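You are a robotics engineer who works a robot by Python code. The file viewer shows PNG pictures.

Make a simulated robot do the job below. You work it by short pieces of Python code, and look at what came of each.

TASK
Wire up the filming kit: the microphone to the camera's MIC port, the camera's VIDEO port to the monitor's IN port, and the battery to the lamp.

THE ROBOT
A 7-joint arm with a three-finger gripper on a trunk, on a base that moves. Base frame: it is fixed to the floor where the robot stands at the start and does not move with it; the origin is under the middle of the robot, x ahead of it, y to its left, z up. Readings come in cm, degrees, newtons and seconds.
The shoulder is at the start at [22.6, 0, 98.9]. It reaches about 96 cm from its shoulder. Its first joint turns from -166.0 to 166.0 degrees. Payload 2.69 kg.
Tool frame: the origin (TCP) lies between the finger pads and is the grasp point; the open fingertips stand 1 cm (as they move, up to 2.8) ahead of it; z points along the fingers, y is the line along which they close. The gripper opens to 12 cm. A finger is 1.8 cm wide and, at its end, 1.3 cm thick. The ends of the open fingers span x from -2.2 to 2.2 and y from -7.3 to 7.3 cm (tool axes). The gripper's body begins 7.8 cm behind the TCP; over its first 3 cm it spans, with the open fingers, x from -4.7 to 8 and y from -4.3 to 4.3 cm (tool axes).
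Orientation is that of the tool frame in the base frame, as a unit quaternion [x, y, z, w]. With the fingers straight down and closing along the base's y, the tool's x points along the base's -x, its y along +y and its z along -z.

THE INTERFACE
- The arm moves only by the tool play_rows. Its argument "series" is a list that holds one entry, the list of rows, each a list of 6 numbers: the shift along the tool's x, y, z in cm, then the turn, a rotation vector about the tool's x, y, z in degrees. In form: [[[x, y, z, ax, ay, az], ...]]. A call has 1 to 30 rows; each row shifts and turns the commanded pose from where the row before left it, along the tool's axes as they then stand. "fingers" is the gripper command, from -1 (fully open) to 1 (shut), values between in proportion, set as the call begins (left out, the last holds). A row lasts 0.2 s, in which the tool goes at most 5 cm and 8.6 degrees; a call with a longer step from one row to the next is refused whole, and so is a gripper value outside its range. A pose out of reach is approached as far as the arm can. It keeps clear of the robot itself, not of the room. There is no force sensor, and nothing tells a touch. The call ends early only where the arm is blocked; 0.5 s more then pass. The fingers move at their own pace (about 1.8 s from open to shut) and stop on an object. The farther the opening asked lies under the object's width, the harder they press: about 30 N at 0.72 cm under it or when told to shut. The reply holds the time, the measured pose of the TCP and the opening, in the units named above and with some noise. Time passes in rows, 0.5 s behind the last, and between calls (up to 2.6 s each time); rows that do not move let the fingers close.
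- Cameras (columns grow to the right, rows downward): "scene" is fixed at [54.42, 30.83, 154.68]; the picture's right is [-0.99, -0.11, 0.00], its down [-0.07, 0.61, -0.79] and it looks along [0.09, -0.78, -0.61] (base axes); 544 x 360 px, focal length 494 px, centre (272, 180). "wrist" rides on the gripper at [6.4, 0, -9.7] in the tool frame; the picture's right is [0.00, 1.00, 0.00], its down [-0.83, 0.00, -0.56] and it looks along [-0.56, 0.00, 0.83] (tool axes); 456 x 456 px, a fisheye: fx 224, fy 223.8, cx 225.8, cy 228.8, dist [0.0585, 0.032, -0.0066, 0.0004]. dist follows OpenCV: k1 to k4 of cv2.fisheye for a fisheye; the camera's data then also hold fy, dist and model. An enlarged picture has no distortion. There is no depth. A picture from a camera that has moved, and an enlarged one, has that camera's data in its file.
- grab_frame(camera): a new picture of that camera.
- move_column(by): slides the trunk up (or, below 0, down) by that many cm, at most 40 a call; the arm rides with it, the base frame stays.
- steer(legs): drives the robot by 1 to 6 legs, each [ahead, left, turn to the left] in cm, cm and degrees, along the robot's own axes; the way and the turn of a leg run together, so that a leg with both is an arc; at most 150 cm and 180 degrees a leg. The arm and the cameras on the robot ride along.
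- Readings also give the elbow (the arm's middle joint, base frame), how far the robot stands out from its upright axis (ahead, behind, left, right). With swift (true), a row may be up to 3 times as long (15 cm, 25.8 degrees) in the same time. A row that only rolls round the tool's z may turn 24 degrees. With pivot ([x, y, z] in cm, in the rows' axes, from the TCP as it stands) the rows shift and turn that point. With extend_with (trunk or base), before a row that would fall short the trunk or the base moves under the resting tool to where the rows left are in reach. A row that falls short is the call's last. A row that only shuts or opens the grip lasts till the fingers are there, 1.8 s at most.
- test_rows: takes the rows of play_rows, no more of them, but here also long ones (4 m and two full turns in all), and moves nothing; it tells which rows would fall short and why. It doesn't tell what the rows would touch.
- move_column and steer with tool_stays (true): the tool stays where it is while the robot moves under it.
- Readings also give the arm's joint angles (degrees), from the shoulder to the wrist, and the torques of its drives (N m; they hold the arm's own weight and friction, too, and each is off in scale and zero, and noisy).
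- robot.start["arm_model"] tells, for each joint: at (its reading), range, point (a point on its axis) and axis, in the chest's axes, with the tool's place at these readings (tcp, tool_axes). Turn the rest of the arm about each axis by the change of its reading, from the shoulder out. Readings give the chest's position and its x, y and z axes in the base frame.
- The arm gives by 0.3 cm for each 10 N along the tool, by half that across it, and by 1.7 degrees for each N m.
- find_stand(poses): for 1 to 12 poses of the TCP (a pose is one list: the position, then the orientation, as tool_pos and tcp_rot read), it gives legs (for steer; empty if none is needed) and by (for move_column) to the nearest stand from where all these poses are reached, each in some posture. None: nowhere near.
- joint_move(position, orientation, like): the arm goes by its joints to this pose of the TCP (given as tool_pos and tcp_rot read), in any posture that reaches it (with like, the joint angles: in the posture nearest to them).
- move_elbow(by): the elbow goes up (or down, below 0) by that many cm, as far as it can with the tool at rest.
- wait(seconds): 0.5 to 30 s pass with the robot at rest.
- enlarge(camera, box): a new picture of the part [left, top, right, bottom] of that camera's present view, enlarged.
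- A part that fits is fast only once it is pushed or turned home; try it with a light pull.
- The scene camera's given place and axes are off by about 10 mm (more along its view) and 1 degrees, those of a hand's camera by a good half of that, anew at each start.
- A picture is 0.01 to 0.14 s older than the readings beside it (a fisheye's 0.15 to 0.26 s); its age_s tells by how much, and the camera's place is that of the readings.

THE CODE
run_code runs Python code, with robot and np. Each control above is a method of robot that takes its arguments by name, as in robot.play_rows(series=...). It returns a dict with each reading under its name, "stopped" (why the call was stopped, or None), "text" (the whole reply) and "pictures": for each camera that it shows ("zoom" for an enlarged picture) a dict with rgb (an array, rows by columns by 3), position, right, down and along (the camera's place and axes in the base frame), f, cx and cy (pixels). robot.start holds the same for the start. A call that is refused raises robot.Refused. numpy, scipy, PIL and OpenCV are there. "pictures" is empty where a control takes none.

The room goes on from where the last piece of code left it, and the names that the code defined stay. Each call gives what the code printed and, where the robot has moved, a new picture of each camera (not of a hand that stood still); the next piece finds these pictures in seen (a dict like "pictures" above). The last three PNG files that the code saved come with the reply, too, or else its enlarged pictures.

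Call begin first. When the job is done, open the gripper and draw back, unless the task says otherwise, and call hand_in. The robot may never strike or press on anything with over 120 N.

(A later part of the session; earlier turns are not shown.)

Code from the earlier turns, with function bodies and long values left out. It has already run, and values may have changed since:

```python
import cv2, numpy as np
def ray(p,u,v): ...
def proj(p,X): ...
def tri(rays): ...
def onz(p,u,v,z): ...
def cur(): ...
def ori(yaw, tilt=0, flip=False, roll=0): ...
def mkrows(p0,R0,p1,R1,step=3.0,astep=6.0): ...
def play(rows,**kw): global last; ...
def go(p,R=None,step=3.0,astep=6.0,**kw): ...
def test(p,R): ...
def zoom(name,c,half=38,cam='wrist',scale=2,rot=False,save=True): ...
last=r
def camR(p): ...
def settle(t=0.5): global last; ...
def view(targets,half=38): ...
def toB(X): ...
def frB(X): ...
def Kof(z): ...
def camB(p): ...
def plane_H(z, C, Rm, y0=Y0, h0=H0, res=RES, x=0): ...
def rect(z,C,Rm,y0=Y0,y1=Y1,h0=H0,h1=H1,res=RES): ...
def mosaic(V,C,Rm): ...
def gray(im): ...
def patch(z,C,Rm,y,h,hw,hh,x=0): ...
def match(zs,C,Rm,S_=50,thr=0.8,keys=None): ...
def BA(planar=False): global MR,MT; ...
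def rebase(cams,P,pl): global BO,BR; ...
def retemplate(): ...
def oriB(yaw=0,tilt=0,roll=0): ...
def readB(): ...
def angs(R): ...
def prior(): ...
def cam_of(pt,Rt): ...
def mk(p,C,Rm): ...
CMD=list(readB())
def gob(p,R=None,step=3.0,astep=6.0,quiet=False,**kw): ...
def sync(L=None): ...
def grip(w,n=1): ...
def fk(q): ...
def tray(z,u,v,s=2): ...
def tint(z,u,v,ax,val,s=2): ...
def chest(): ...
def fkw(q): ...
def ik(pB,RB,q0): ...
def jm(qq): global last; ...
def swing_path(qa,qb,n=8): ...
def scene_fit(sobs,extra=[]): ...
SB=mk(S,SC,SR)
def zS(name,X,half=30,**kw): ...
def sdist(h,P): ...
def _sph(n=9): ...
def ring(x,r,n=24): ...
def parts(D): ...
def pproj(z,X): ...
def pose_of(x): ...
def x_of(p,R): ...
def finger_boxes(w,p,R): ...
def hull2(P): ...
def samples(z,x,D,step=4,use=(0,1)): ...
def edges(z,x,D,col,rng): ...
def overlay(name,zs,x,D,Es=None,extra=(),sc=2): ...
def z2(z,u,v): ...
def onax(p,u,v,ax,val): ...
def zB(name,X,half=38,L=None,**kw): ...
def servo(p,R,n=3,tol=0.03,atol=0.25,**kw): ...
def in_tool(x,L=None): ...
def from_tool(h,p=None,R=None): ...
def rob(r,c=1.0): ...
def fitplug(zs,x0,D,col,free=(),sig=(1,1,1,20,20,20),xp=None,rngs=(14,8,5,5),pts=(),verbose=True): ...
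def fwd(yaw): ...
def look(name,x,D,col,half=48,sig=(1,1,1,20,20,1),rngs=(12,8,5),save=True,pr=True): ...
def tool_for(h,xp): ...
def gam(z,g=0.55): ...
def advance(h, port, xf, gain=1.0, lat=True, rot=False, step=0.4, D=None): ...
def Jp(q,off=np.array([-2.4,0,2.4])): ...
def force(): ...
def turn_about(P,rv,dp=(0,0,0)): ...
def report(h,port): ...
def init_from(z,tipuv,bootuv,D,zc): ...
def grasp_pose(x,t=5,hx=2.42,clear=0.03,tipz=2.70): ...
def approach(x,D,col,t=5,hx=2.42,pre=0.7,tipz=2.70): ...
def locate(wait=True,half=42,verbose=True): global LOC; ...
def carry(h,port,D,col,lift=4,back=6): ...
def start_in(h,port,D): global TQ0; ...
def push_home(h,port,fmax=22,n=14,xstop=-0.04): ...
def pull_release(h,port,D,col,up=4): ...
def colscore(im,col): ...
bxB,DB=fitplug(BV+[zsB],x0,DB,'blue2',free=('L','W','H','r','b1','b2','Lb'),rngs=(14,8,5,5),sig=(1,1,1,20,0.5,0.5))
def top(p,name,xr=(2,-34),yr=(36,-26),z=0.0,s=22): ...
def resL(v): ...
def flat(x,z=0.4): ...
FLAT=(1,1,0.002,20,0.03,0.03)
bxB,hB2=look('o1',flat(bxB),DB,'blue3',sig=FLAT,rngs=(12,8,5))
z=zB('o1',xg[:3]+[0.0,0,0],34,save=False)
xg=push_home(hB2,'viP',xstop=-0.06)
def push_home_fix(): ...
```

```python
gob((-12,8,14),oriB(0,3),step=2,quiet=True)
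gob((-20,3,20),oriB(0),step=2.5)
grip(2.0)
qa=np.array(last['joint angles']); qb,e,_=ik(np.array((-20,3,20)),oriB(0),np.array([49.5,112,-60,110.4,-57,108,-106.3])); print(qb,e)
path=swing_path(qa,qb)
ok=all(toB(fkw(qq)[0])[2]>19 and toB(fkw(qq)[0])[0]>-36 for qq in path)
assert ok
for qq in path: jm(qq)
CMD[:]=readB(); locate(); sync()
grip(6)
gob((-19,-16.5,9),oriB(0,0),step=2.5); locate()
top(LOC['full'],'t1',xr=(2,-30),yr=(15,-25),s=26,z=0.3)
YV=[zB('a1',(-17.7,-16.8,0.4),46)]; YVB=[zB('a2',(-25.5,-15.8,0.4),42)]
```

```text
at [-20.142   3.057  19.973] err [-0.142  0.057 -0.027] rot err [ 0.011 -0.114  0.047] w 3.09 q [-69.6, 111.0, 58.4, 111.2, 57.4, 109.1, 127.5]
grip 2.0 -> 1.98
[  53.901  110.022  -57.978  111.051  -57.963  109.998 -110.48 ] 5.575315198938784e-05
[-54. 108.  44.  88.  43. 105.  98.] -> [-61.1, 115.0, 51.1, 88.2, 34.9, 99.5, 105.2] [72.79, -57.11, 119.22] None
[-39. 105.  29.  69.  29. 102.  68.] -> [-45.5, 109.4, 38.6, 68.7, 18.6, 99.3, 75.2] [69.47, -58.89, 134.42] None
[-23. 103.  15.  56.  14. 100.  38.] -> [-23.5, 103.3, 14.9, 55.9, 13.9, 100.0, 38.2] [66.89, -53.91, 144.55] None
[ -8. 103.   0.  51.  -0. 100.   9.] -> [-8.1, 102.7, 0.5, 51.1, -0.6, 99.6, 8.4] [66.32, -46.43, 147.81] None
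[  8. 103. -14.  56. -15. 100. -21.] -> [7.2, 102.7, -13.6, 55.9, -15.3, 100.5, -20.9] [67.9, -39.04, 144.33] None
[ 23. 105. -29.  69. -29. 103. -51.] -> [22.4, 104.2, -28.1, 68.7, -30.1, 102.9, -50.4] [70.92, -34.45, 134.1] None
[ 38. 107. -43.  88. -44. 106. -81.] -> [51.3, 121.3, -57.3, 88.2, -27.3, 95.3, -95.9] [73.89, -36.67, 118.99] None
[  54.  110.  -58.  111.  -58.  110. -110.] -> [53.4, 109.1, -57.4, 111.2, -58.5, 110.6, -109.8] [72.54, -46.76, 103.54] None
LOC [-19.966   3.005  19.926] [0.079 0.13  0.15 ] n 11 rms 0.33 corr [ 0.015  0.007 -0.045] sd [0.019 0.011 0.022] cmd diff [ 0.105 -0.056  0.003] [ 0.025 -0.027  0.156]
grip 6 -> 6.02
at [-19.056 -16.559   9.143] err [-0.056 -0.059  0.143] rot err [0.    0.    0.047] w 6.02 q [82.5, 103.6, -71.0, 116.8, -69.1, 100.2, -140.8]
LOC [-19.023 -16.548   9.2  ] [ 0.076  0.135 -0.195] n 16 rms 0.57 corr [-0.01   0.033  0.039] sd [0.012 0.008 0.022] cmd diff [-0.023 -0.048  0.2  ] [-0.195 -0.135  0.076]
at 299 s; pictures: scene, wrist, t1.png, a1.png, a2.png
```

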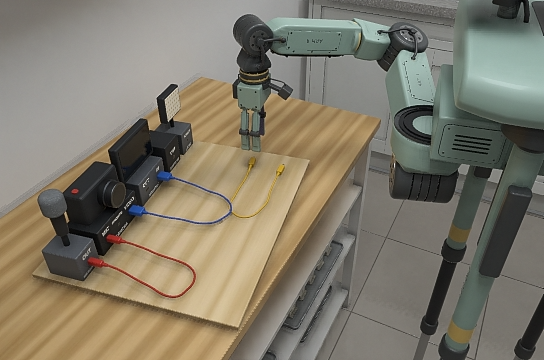

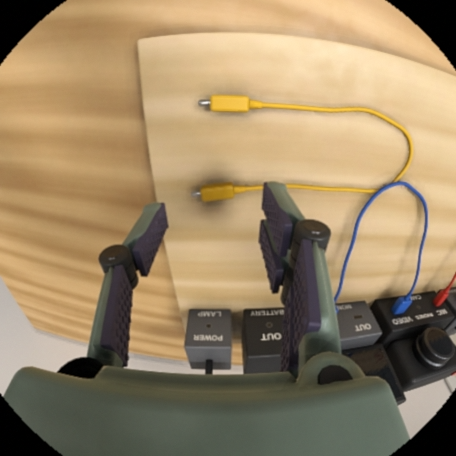

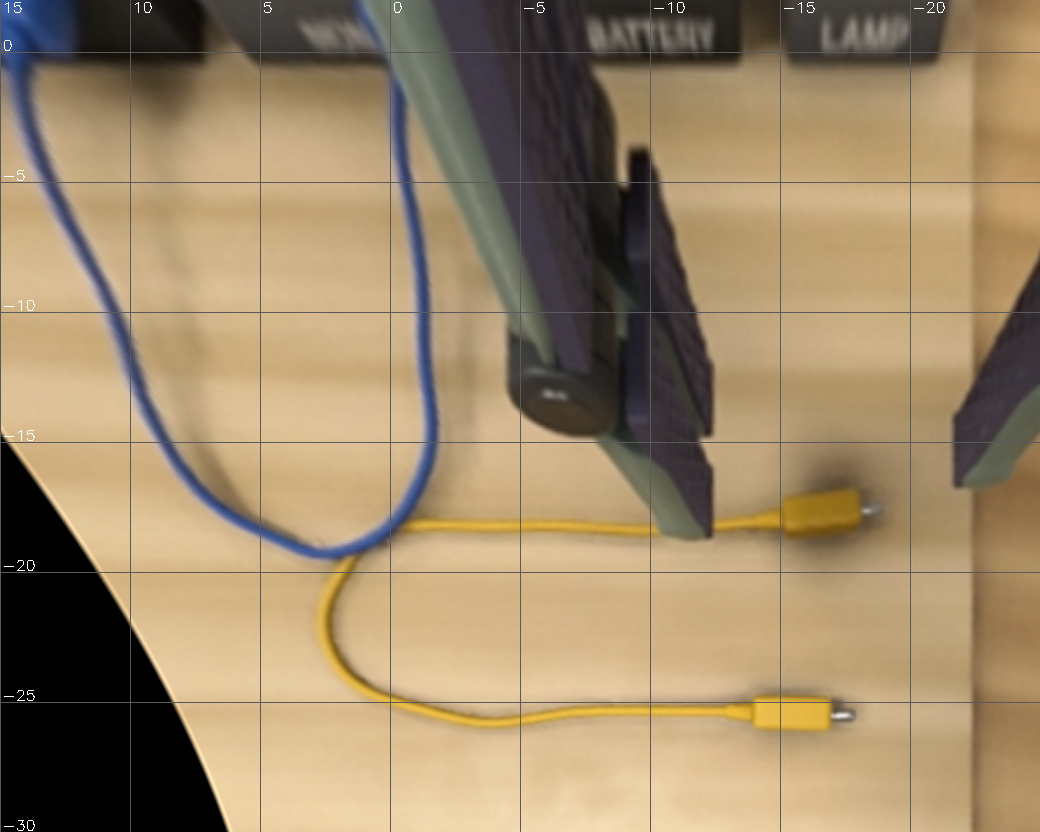

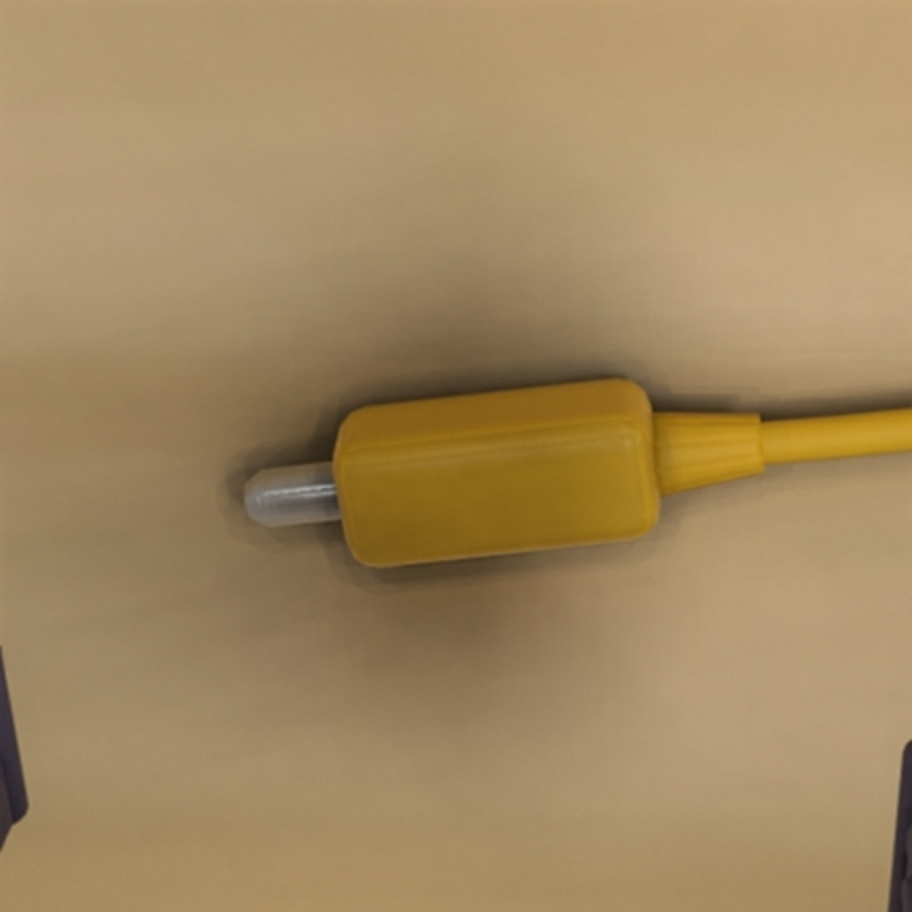

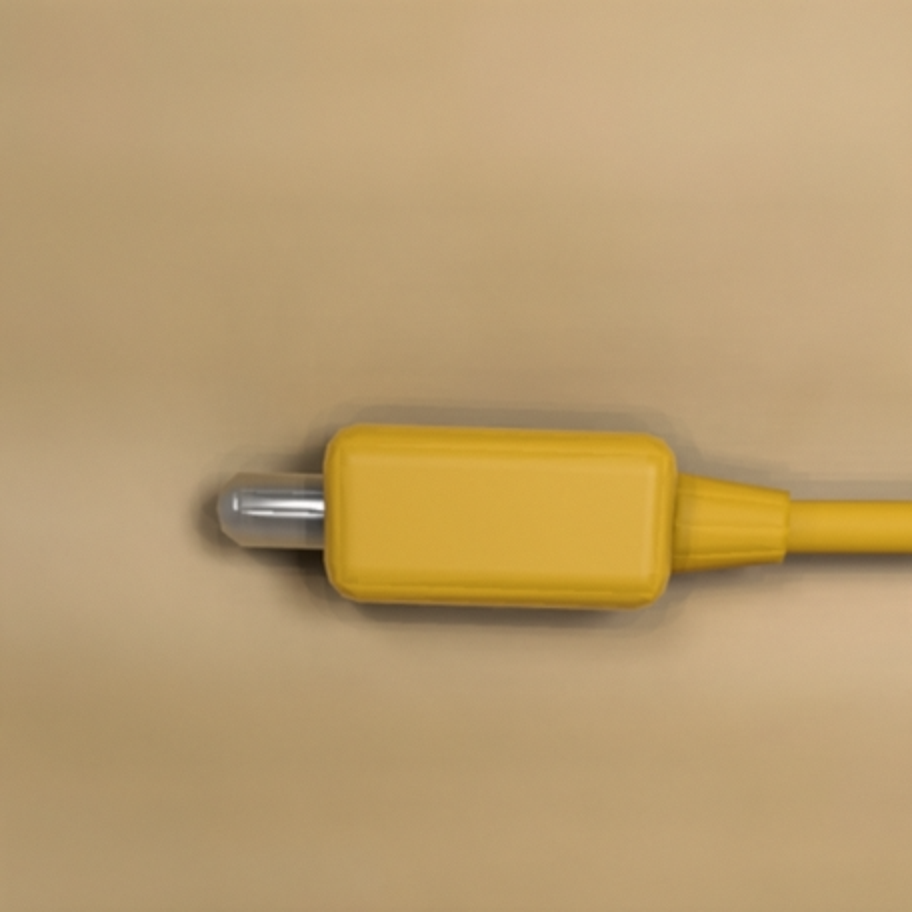

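```python
gob((-18,-15.5,7.5),oriB(-85,0),step=2.5); locate()
YV.append(zB('a1',(-17.7,-16.8,0.4),46,save=False)); YVB.append(zB('a2',(-25.5,-15.8,0.4),42,save=False))
zs=zS('s1',(-25.5,-15.8,0.4),20,save=False)
DY=dict(L=2.96,W=1.36,H=1.3,r=0.28,b1=0.4,b2=0.28,Lb=1.0,rp=0.275,Lp=0.95,cl=0.2,cr=0.16)
x0=init_from(YV[0],(246,497),(762,443),DY,0.45); print(x0)
yxA,DY=fitplug(YV,x0,DY,'yellow',free=('L','W','H','r','b1','b2','Lb'),rngs=(20,14,8,5,5),sig=(1,1,1,20,0.5,0.5))
overlay('o1',YV,yxA,DY,fitplug.E)
x0=init_from(YVB[0],(218,510),(789,526),DY,yxA[2]); 
for z in YVB: z['occ']=finger_boxes(6,z['p'],z['R'])
yxB,_=fitplug(YVB+[zs],x0,DY,'yellow',rngs=(20,14,8,5,5),sig=(1,1,1,20,0.5,0.5))
overlay('o2',YVB,yxB,DY,fitplug.E)
```

```text
at [-18.001 -15.634   7.493] err [-0.001 -0.134 -0.007] rot err [-0.183  0.138 -0.331] w 6.02 q [82.2, 109.6, -76.6, 116.9, -66.7, 92.7, -56.3]
LOC [-18.083 -15.5     7.537] [-85.168   0.317   0.059] n 6 rms 0.14 corr [-0.053  0.061  0.056] sd [0.011 0.025 0.026] cmd diff [-0.083 -0.     0.037] [-0.311 -0.086 -0.168]
[-17.663 -17.943   0.45  -83.984   0.      0.   ]
plug [-17.639 -17.992   0.476 -83.737   0.514  -0.258] sd [0.003 0.005 0.01  0.08  0.25  0.376] n [130, 133] med 0.2 {'L': 2.979, 'W': 1.273, 'H': 1.32, 'r': 0.306, 'b1': 0.396, 'b2': 0.26, 'Lb': 1.019}
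plug [-25.427 -16.915   0.457 -91.754  -0.135   1.7  ] sd [0.003 0.003 0.007 0.07  0.187 0.318] n [139, 137, 70] med 0.38 {}
at 303 s; pictures: scene, wrist, o1.png, o2.png
```

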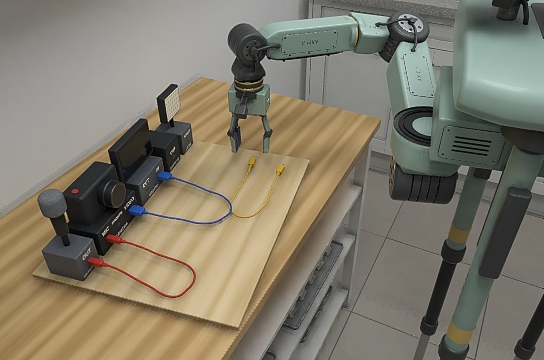

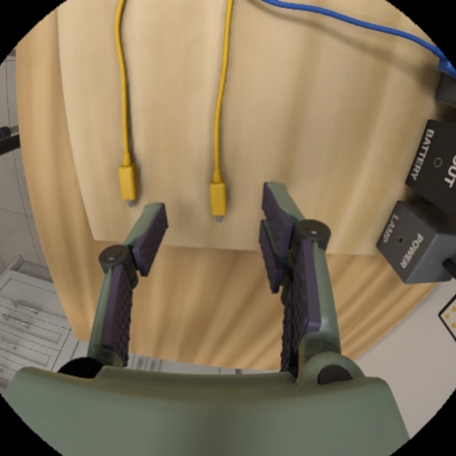

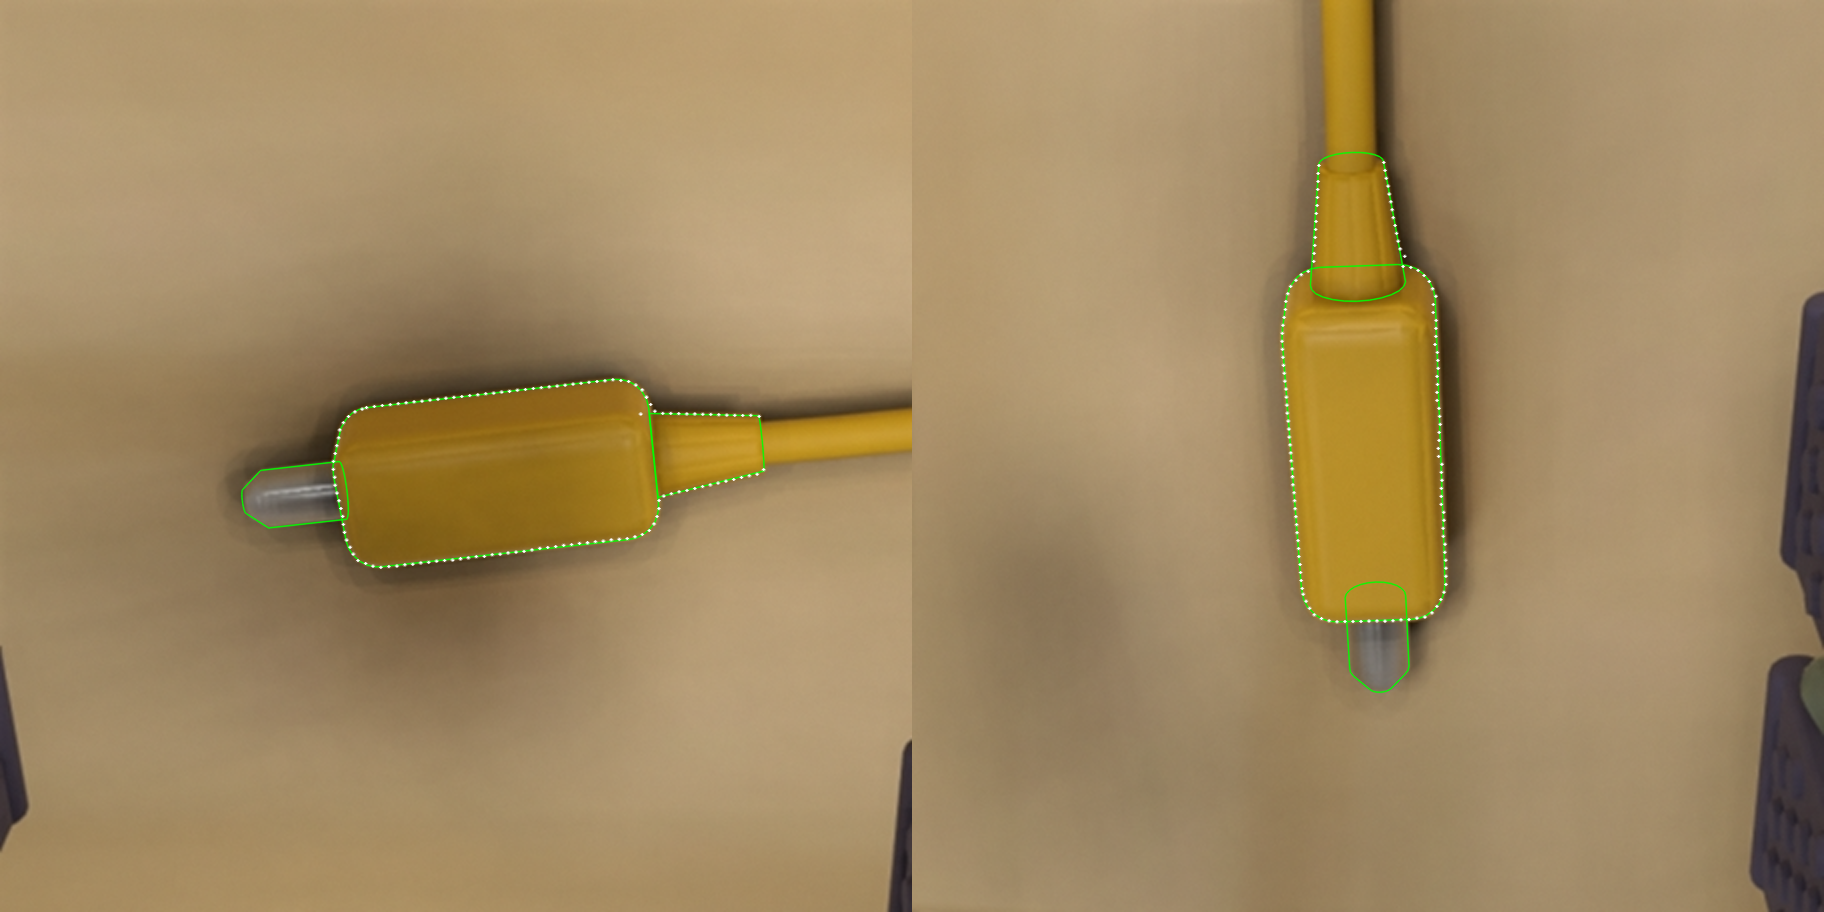

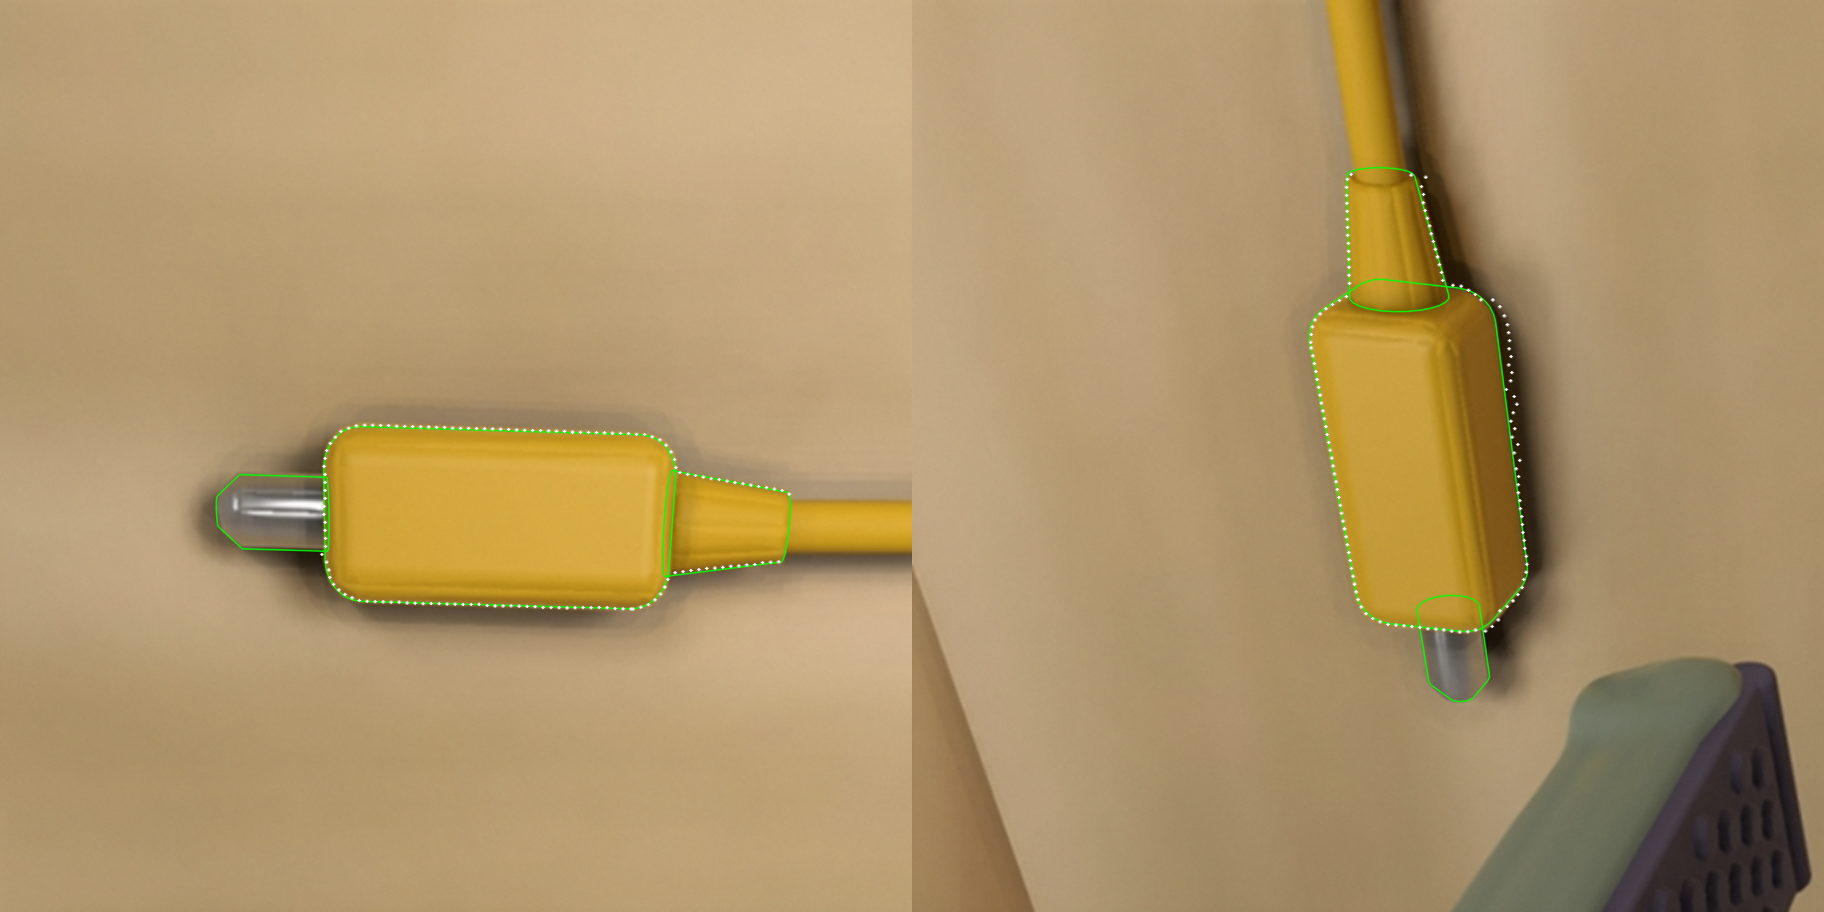

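```python
yxA,h=approach(flat(yxA,0.455),DY,'yellow',t=5,hx=2.45,pre=0.7,tipz=2.70)
```

```text
grip 1.9734497783477412 -> 1.99
plug [-17.652 -17.981   0.456 -84.134  -0.      0.   ] sd [0.004 0.005 0.002 0.093 0.03  0.03 ] n [143] med 0.48 {}
  in hand [ 2.304  0.17  -4.365 -0.369 -5.147  0.023]
servo [-17.91  -15.364   4.203] [-84.183   5.191  -0.015] err [ 0.013 -0.026 -0.009] [-0.192 -0.004 -0.049] n 3 cmd-loc [ 0.166  0.004 -0.077]
plug [-17.671 -17.997   0.456 -83.911   0.      0.005] sd [0.004 0.004 0.002 0.094 0.03  0.03 ] n [146] med 0.52 {}
  in hand [ 2.294 -0.028 -3.97   0.274 -5.191  0.045]
plug [-17.641 -17.987   0.457 -83.973   0.      0.012] sd [0.004 0.004 0.002 0.089 0.03  0.03 ] n [152] med 0.56 {}
  in hand [ 2.337  0.055 -2.78   0.218 -5.175  0.049]
LOC [-17.937 -15.304   2.777] [-84.114   5.165   0.015] n 3 rms 0.28 corr [ 0.066  0.071 -0.004] sd [0.033 0.039 0.029] cmd diff [-0.187 -0.035  0.096] [-0.314  0.009 -0.009]
want [-17.92  -15.345   2.711]
plug [-17.683 -18.008   0.458 -83.848   0.      0.019] sd [0.004 0.004 0.002 0.095 0.03  0.03 ] n [153] med 0.65 {}
  in hand [ 2.496 -0.025 -2.554  0.267 -5.164  0.028]
at 309 s; pictures: scene, wrist, o1.png
```

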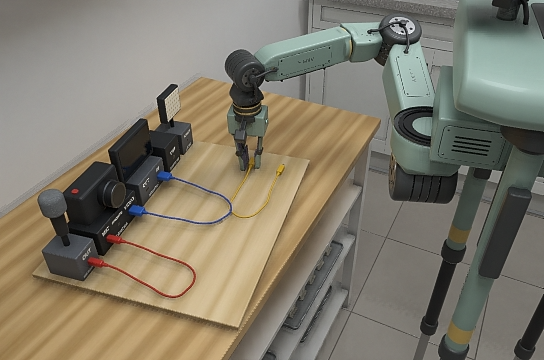

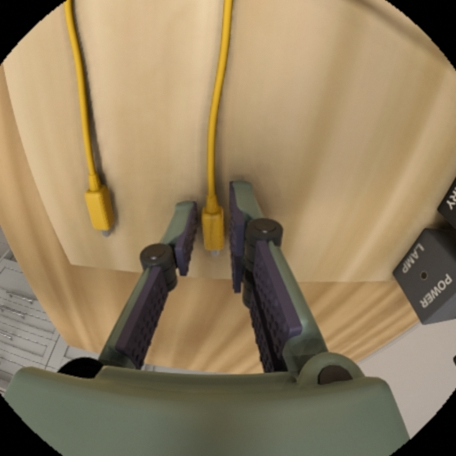

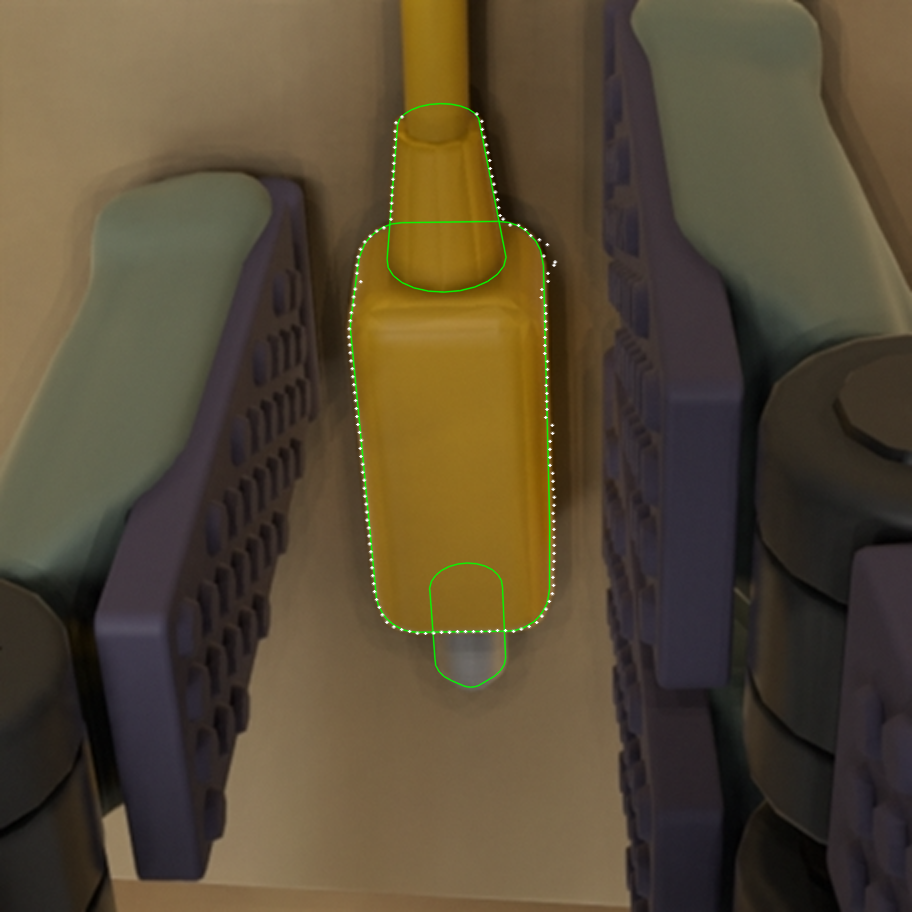

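```python
gob(CMD[0]+[0,0,-0.07],quiet=True)
grip(0.5); locate()
x,h=look('o2',flat(yxA,0.455),DY,'yellow',save=False)
yxA,hY=look('o2',flat(yxA,0.455),DY,'yellow',sig=FLAT)
hY[5]=0
assert 2.3<hY[0]<2.7 and abs(hY[1])<0.06
h2=carry(hY,'baP',DY,'yellow',lift=4,back=6)
```

```text
grip 0.5 -> 1.34
LOC [-17.896 -15.283   2.696] [-84.233   5.137   0.153] n 3 rms 0.47 corr [ 0.02  -0.017  0.034] sd [0.031 0.034 0.03 ] cmd diff [-0.146 -0.014  0.084] [-0.273 -0.125 -0.129]
plug [-17.648 -17.85    0.591 -84.98   -1.716  -0.744] sd [0.005 0.024 0.02  0.092 0.6   0.506] n [152] med 0.42 {}
  in hand [ 2.38  -0.017 -2.327 -0.756 -6.851 -0.965]
plug [-17.637 -17.994   0.456 -84.801   0.002   0.006] sd [0.003 0.005 0.002 0.08  0.03  0.03 ] n [150] med 0.64 {}
  in hand [ 2.512 -0.02  -2.475 -0.57  -5.134 -0.198]
at [-10.847 -10.081   6.143] err [-0.124  0.049  0.103] rot err [0.009 0.411 0.038] w 1.34 q [67.6, 101.1, -76.1, 110.6, -78.1, 95.4, -134.6]
at [ -5.204 -10.152   4.953] err [-0.13  -0.021 -0.087] rot err [ 0.014  0.412 -0.076] w 1.34 q [60.6, 100.6, -79.7, 99.6, -80.9, 94.6, -139.2]
LOC [ -5.177 -10.115   4.976] [ 0.575  4.972 -0.019] n 10 rms 0.61 corr [ 0.013  0.003 -0.022] sd [0.003 0.003 0.005] cmd diff [-0.104  0.015 -0.064] [0.031 0.162 0.007]
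plug [ -2.451 -10.11    2.729  -0.021  -0.143   0.54 ] sd [0.006 0.004 0.005 0.079 0.099 0.371] n [152] med 0.57 {}
  in hand [ 2.521 -0.021 -2.474 -0.598 -5.115  0.507]
  was     [ 2.512 -0.02  -2.475 -0.57  -5.134  0.   ]
at 318 s; pictures: scene, wrist, o2.png, o1.png, s1.png
```

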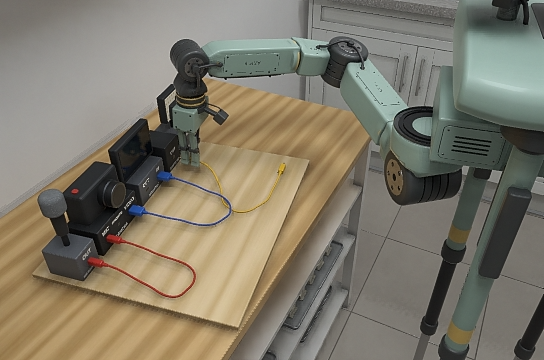

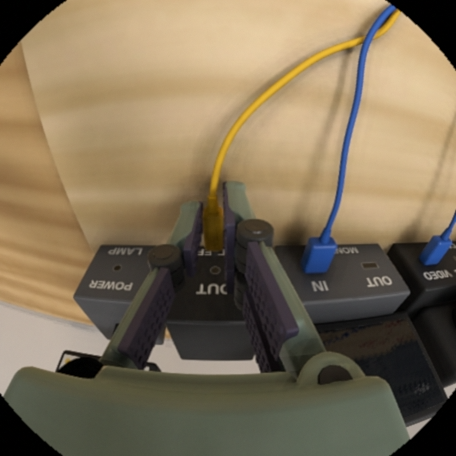

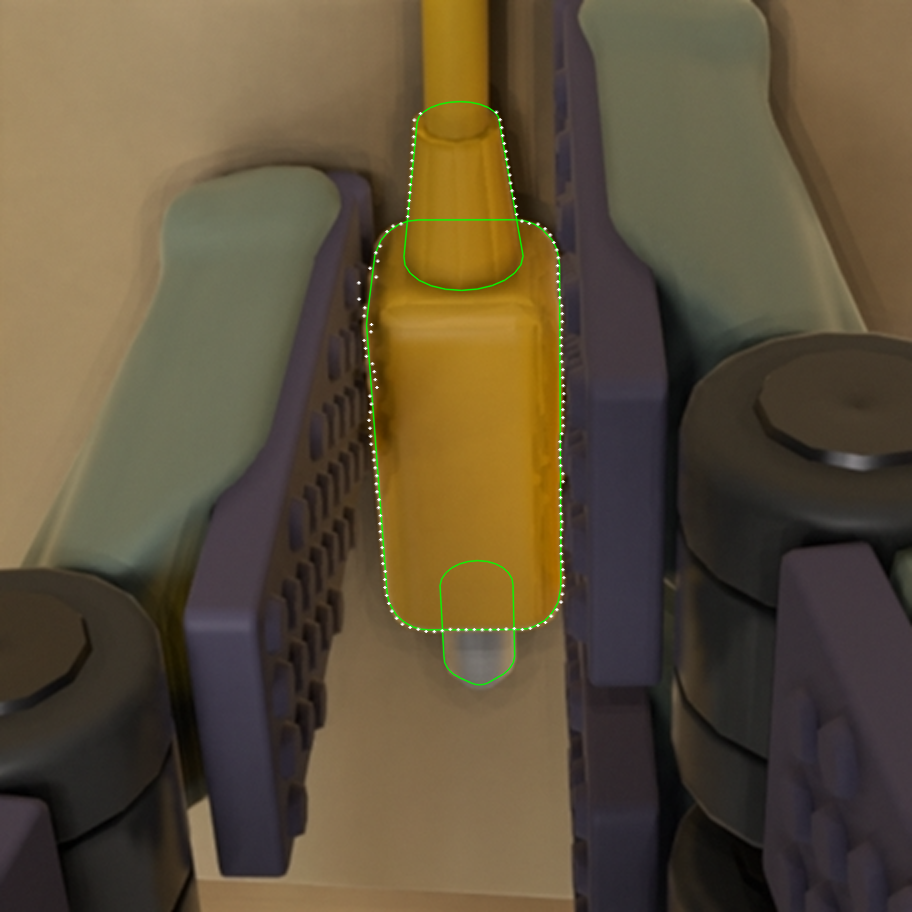

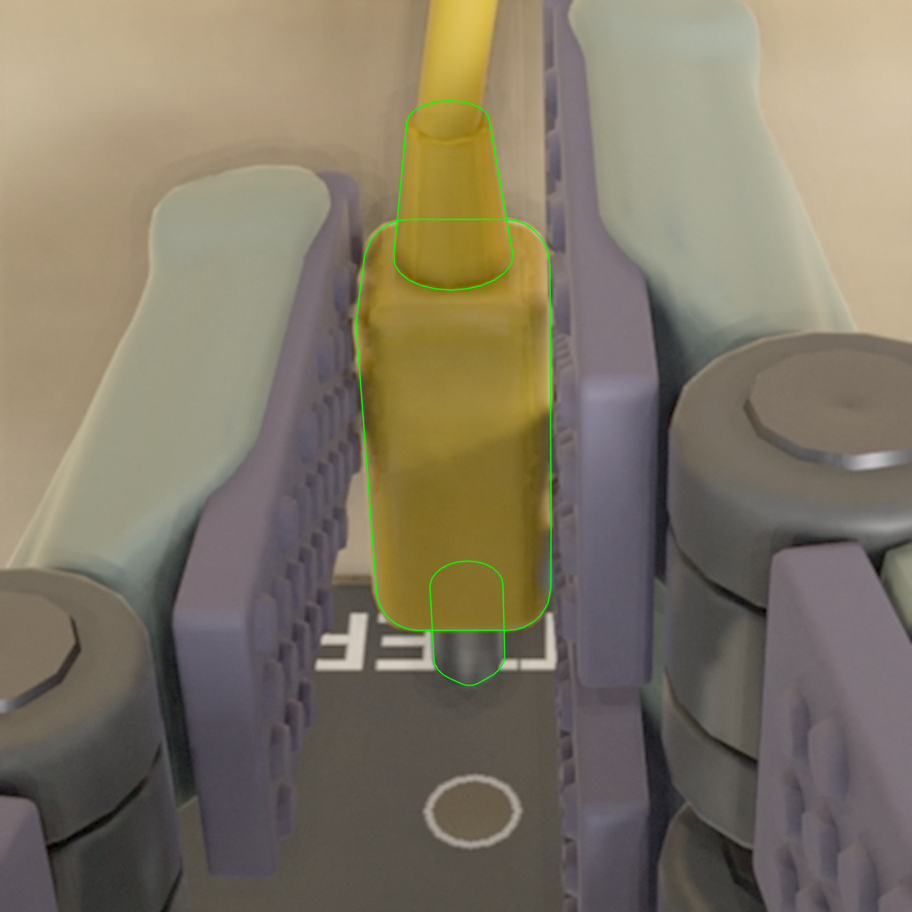

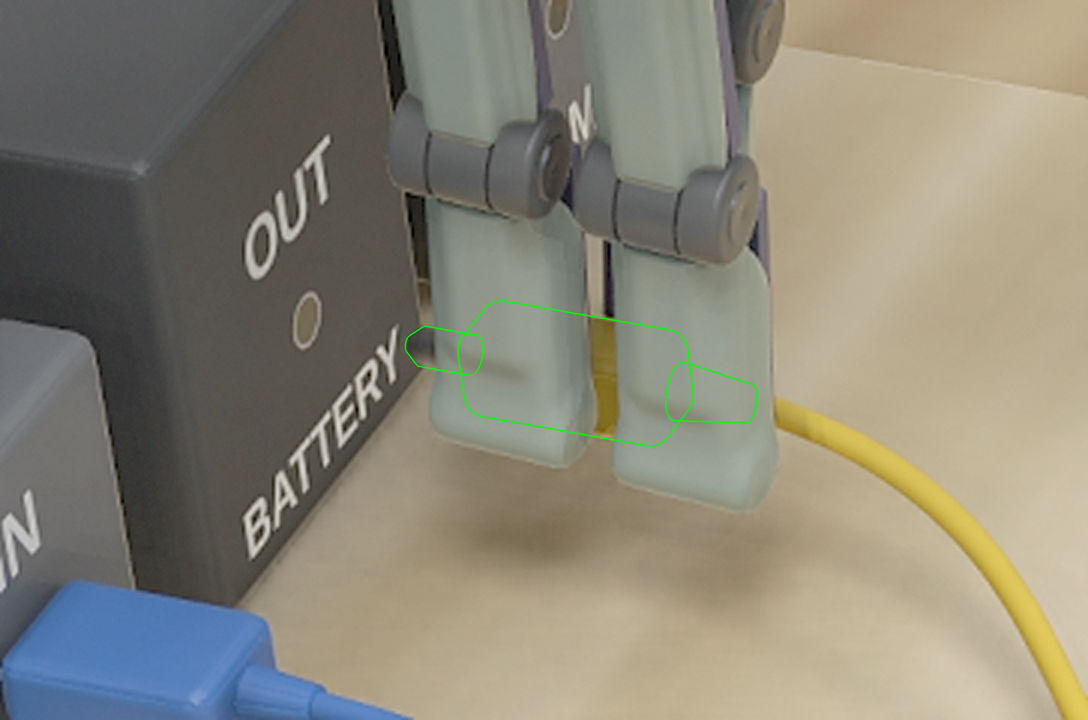

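```python
xg=start_in(hY,'baP',DY)
z=zB('o1',xg[:3]+[0.0,0,0],32,save=False); overlay('o1',[gam(z)],xg,DY)
```

```text
front [-1.917 -0.056 -0.043] tip [-0.967 -0.057 -0.041] ang [-0.035  0.067 -0.134] cmd-loc [0.074 0.034 0.11 ] [ 0.103 -0.095  0.029] n 8 tq [2.26, 16.05, 10.23, -0.4, -0.12, -0.19, 0.29]
front [-1.73   0.012  0.055] tip [-0.78   0.011  0.056] ang [-0.021  0.052 -0.133] cmd-loc [0.153 0.013 0.044] [ 0.103 -0.11   0.015] n 8 tq [2.54, 16.48, 10.06, -0.11, -0.1, -0.12, 0.25]
front [-1.396 -0.055 -0.037] tip [-0.446 -0.055 -0.036] ang [-0.028  0.054 -0.113] cmd-loc [0.149 0.072 0.098] [ 0.082 -0.108  0.021] n 8 tq [2.43, 16.65, 10.12, -0.52, -0.15, -0.15, 0.36]
front [-1.113  0.044  0.057] tip [-0.163  0.043  0.058] ang [-0.045  0.065 -0.151] cmd-loc [0.112 0.004 0.025] [ 0.12  -0.097  0.038] n 7 tq [2.67, 16.41, 10.26, -0.29, -0.21, -0.15, 0.31]
front [-0.833  0.011 -0.003] tip [ 0.117  0.01  -0.004] ang [-0.067 -0.068 -0.161] cmd-loc [0.09  0.014 0.05 ] [ 0.131 -0.23   0.06 ] n 7 tq [1.86, 17.05, 10.94, -0.71, -0.41, -0.67, 0.29]
   F [2.034 0.575 1.167]
front [-0.663  0.015 -0.004] tip [ 0.287  0.013 -0.008] ang [-0.113 -0.224 -0.187] cmd-loc [0.146 0.004 0.045] [ 0.156 -0.386  0.107] n 7 tq [1.14, 17.32, 11.01, -1.11, -0.91, -1.44, 0.29]
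   F [5.675 1.013 0.624]
at 324 s; pictures: scene, wrist, o1.png
```

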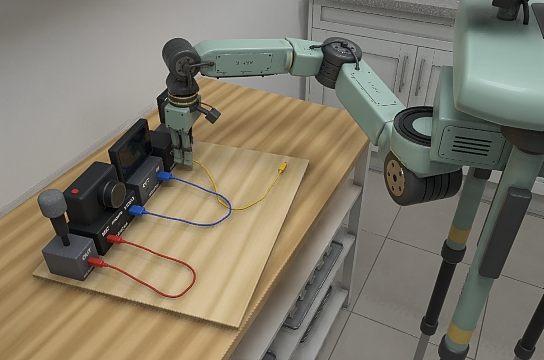

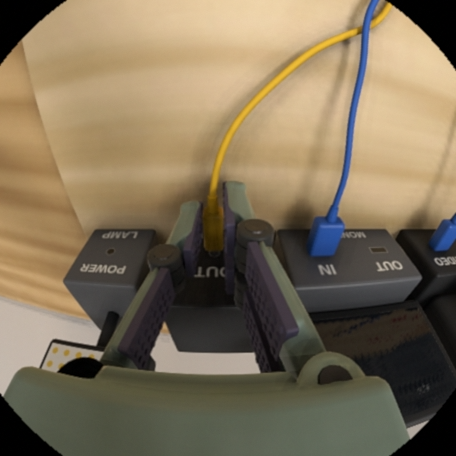

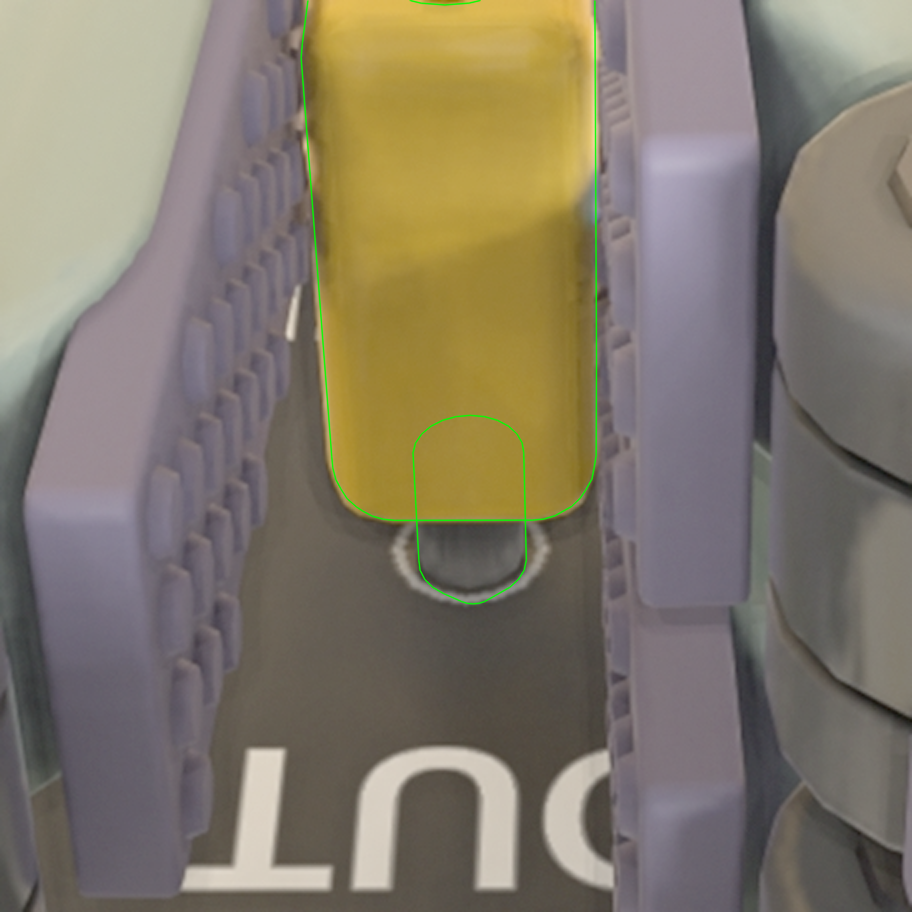

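```python
def push_home(h,port,fmax=21,n=14,xstop=-0.06):
    xg=from_tool(h); hist=[]; push_home.turned=0
    for i in range(n):
        rv=[0,xg[4]*0.8 if xg[4]<-0.3 else 0,0]; push_home.turned+=rv[1]
        turn_about(xg[:3],rv,[0.2 if xg[0]<-0.25 else 0.1,0,0]); xg,F=report(h,port); hist.append(xg[0])
        if F[0]>fmax: print('force cap');break
        if xg[0]>xstop and len(hist)>1 and hist[-1]-hist[-2]<0.015 and F[0]>15: print('hard stop');break
        if CMD[0][0]-LOC['p'][0]>0.52: print('lag cap');break
    return xg
xg=push_home(hY,'baP')
z=zB('o1',xg[:3]+[-0.6,0,0],40,save=False); overlay('o1',[gam(z)],xg,DY)
```

```text
front [-0.565  0.012 -0.003] ang [-0.059 -0.305 -0.166] cmd-loc [0.245 0.01  0.04 ] F [7.287 0.642 0.12 ] n 7 w 1.34
front [-0.478  0.009 -0.001] ang [ 0.023 -0.496 -0.157] cmd-loc [0.341 0.017 0.018] F [10.553  0.077 -0.472] n 7 w 1.34
front [-0.392  0.005 -0.007] ang [ 0.197 -0.1   -0.27 ] cmd-loc [0.455 0.025 0.023] F [13.193 -1.7    0.357] n 7 w 1.34
front [-0.14   0.005 -0.009] ang [ 0.133  0.002 -0.306] cmd-loc [0.407 0.02  0.031] F [10.449 -1.408 -0.373] n 7 w 1.34
front [ 0.018  0.002 -0.006] ang [ 0.154  0.082 -0.252] cmd-loc [0.352 0.027 0.031] F [10.476 -1.52   0.002] n 7 w 1.34
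front [ 0.026  0.005 -0.009] ang [ 0.074  0.012 -0.304] cmd-loc [0.442 0.017 0.031] F [11.44   0.043  0.349] n 7 w 1.34
front [ 0.027  0.005 -0.008] ang [ 0.095 -0.15  -0.299] cmd-loc [0.534 0.019 0.022] F [16.427 -0.949 -0.035] n 7 w 1.34
hard stop
at 331 s; pictures: scene, wrist, o1.png
```

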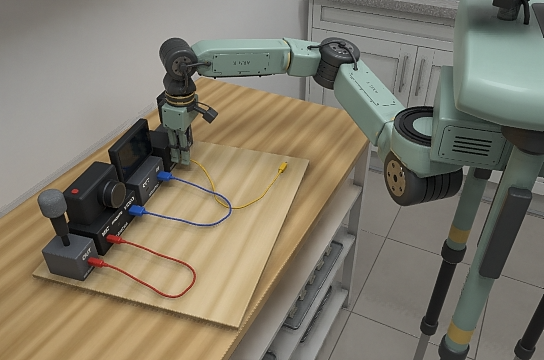

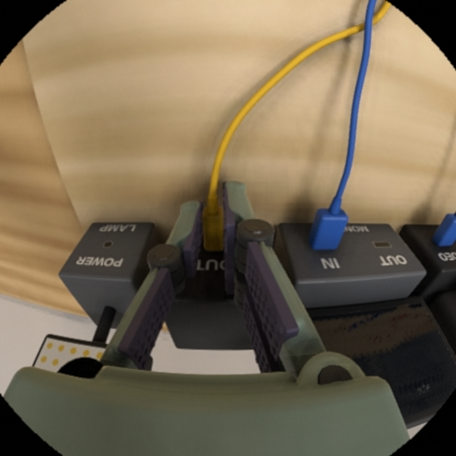

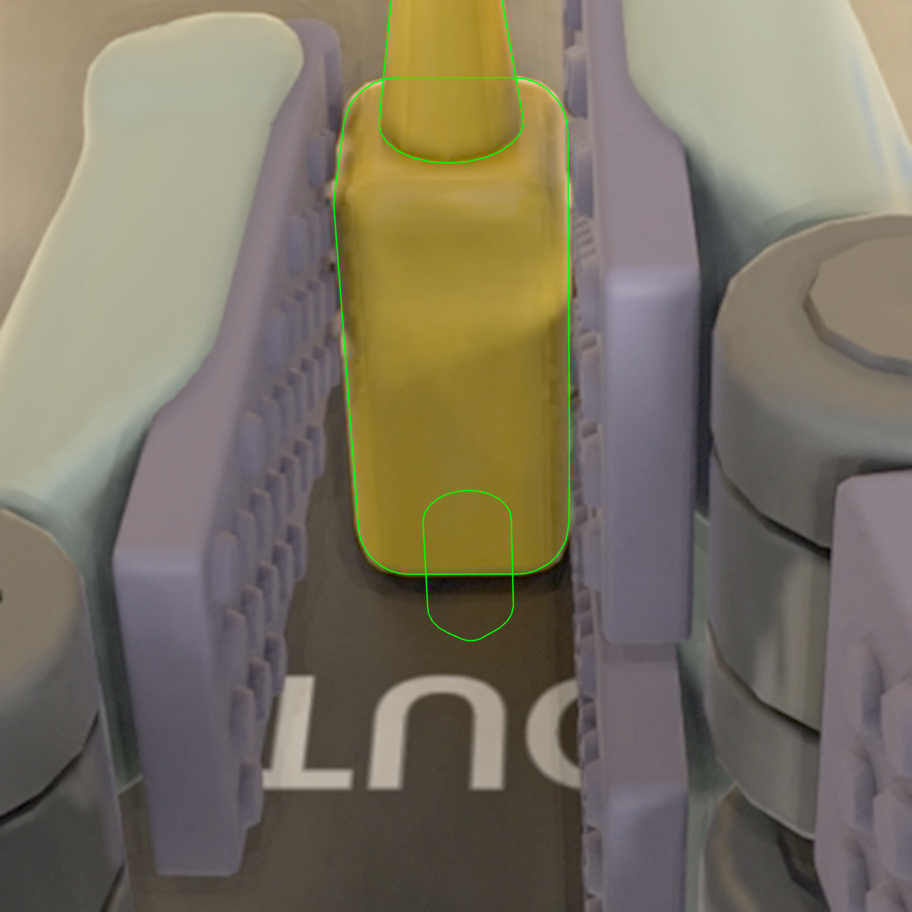

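```python
pull_release(hY,'baP',DY,'yellow')
yB=onz(SB,282,168,0.45); print(yB)
gob((-12,-13,10),oriB(0,3),step=2,quiet=True); grip(6)
gob(yB*[1,1,0]+[2,0,8.5],oriB(0,0),step=2); locate()
za=zB('a1',yB,46); zs=zS('s1',yB,20,save=False)
```

```text
front [ 0.022  0.007 -0.008] ang [-0.08   0.349 -0.308] cmd-loc [-0.05   0.009  0.076] F [-3.739  1.272  0.144] n 7 w 1.34
moved under pull -0.00485737837009248
front [ 0.023  0.007 -0.009] ang [-0.006  0.176 -0.276] cmd-loc [0.082 0.013 0.069] F [-0.462  0.355  0.218] n 7 w 1.34
grip 2.273449778347741 -> 2.25
LOC [ -4.729 -10.076   9.319] [ 0.548  5.322 -0.362] n 10 rms 0.85 corr [ 0.04  -0.001 -0.064] sd [0.006 0.004 0.005] cmd diff [-0.104  0.023 -0.072] [-0.279 -0.03  -0.013]
plug [  0.035 -10.119   2.801   0.053   0.157   2.386] sd [0.008 0.005 0.005 0.117 0.287 0.456] n [118] med 0.37 {}
  in hand [ 4.138 -0.048 -6.932 -0.498 -5.168  2.703]
[-25.501 -16.269   0.45 ]
grip 6 -> 6.08
at [-23.573 -16.313   8.673] err [-0.072 -0.044  0.173] rot err [-0.103 -0.125  0.047] w 6.08 q [89.1, 102.8, -68.1, 124.8, -66.8, 99.8, -139.0]
LOC [-23.641 -16.351   8.598] [0.125 0.082 0.04 ] n 14 rms 0.63 corr [-0.079 -0.003  0.033] sd [0.014 0.011 0.03 ] cmd diff [-0.14  -0.082  0.098] [ 0.04  -0.082  0.125]
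at 341 s; pictures: scene, wrist, o1.png, a1.png
```

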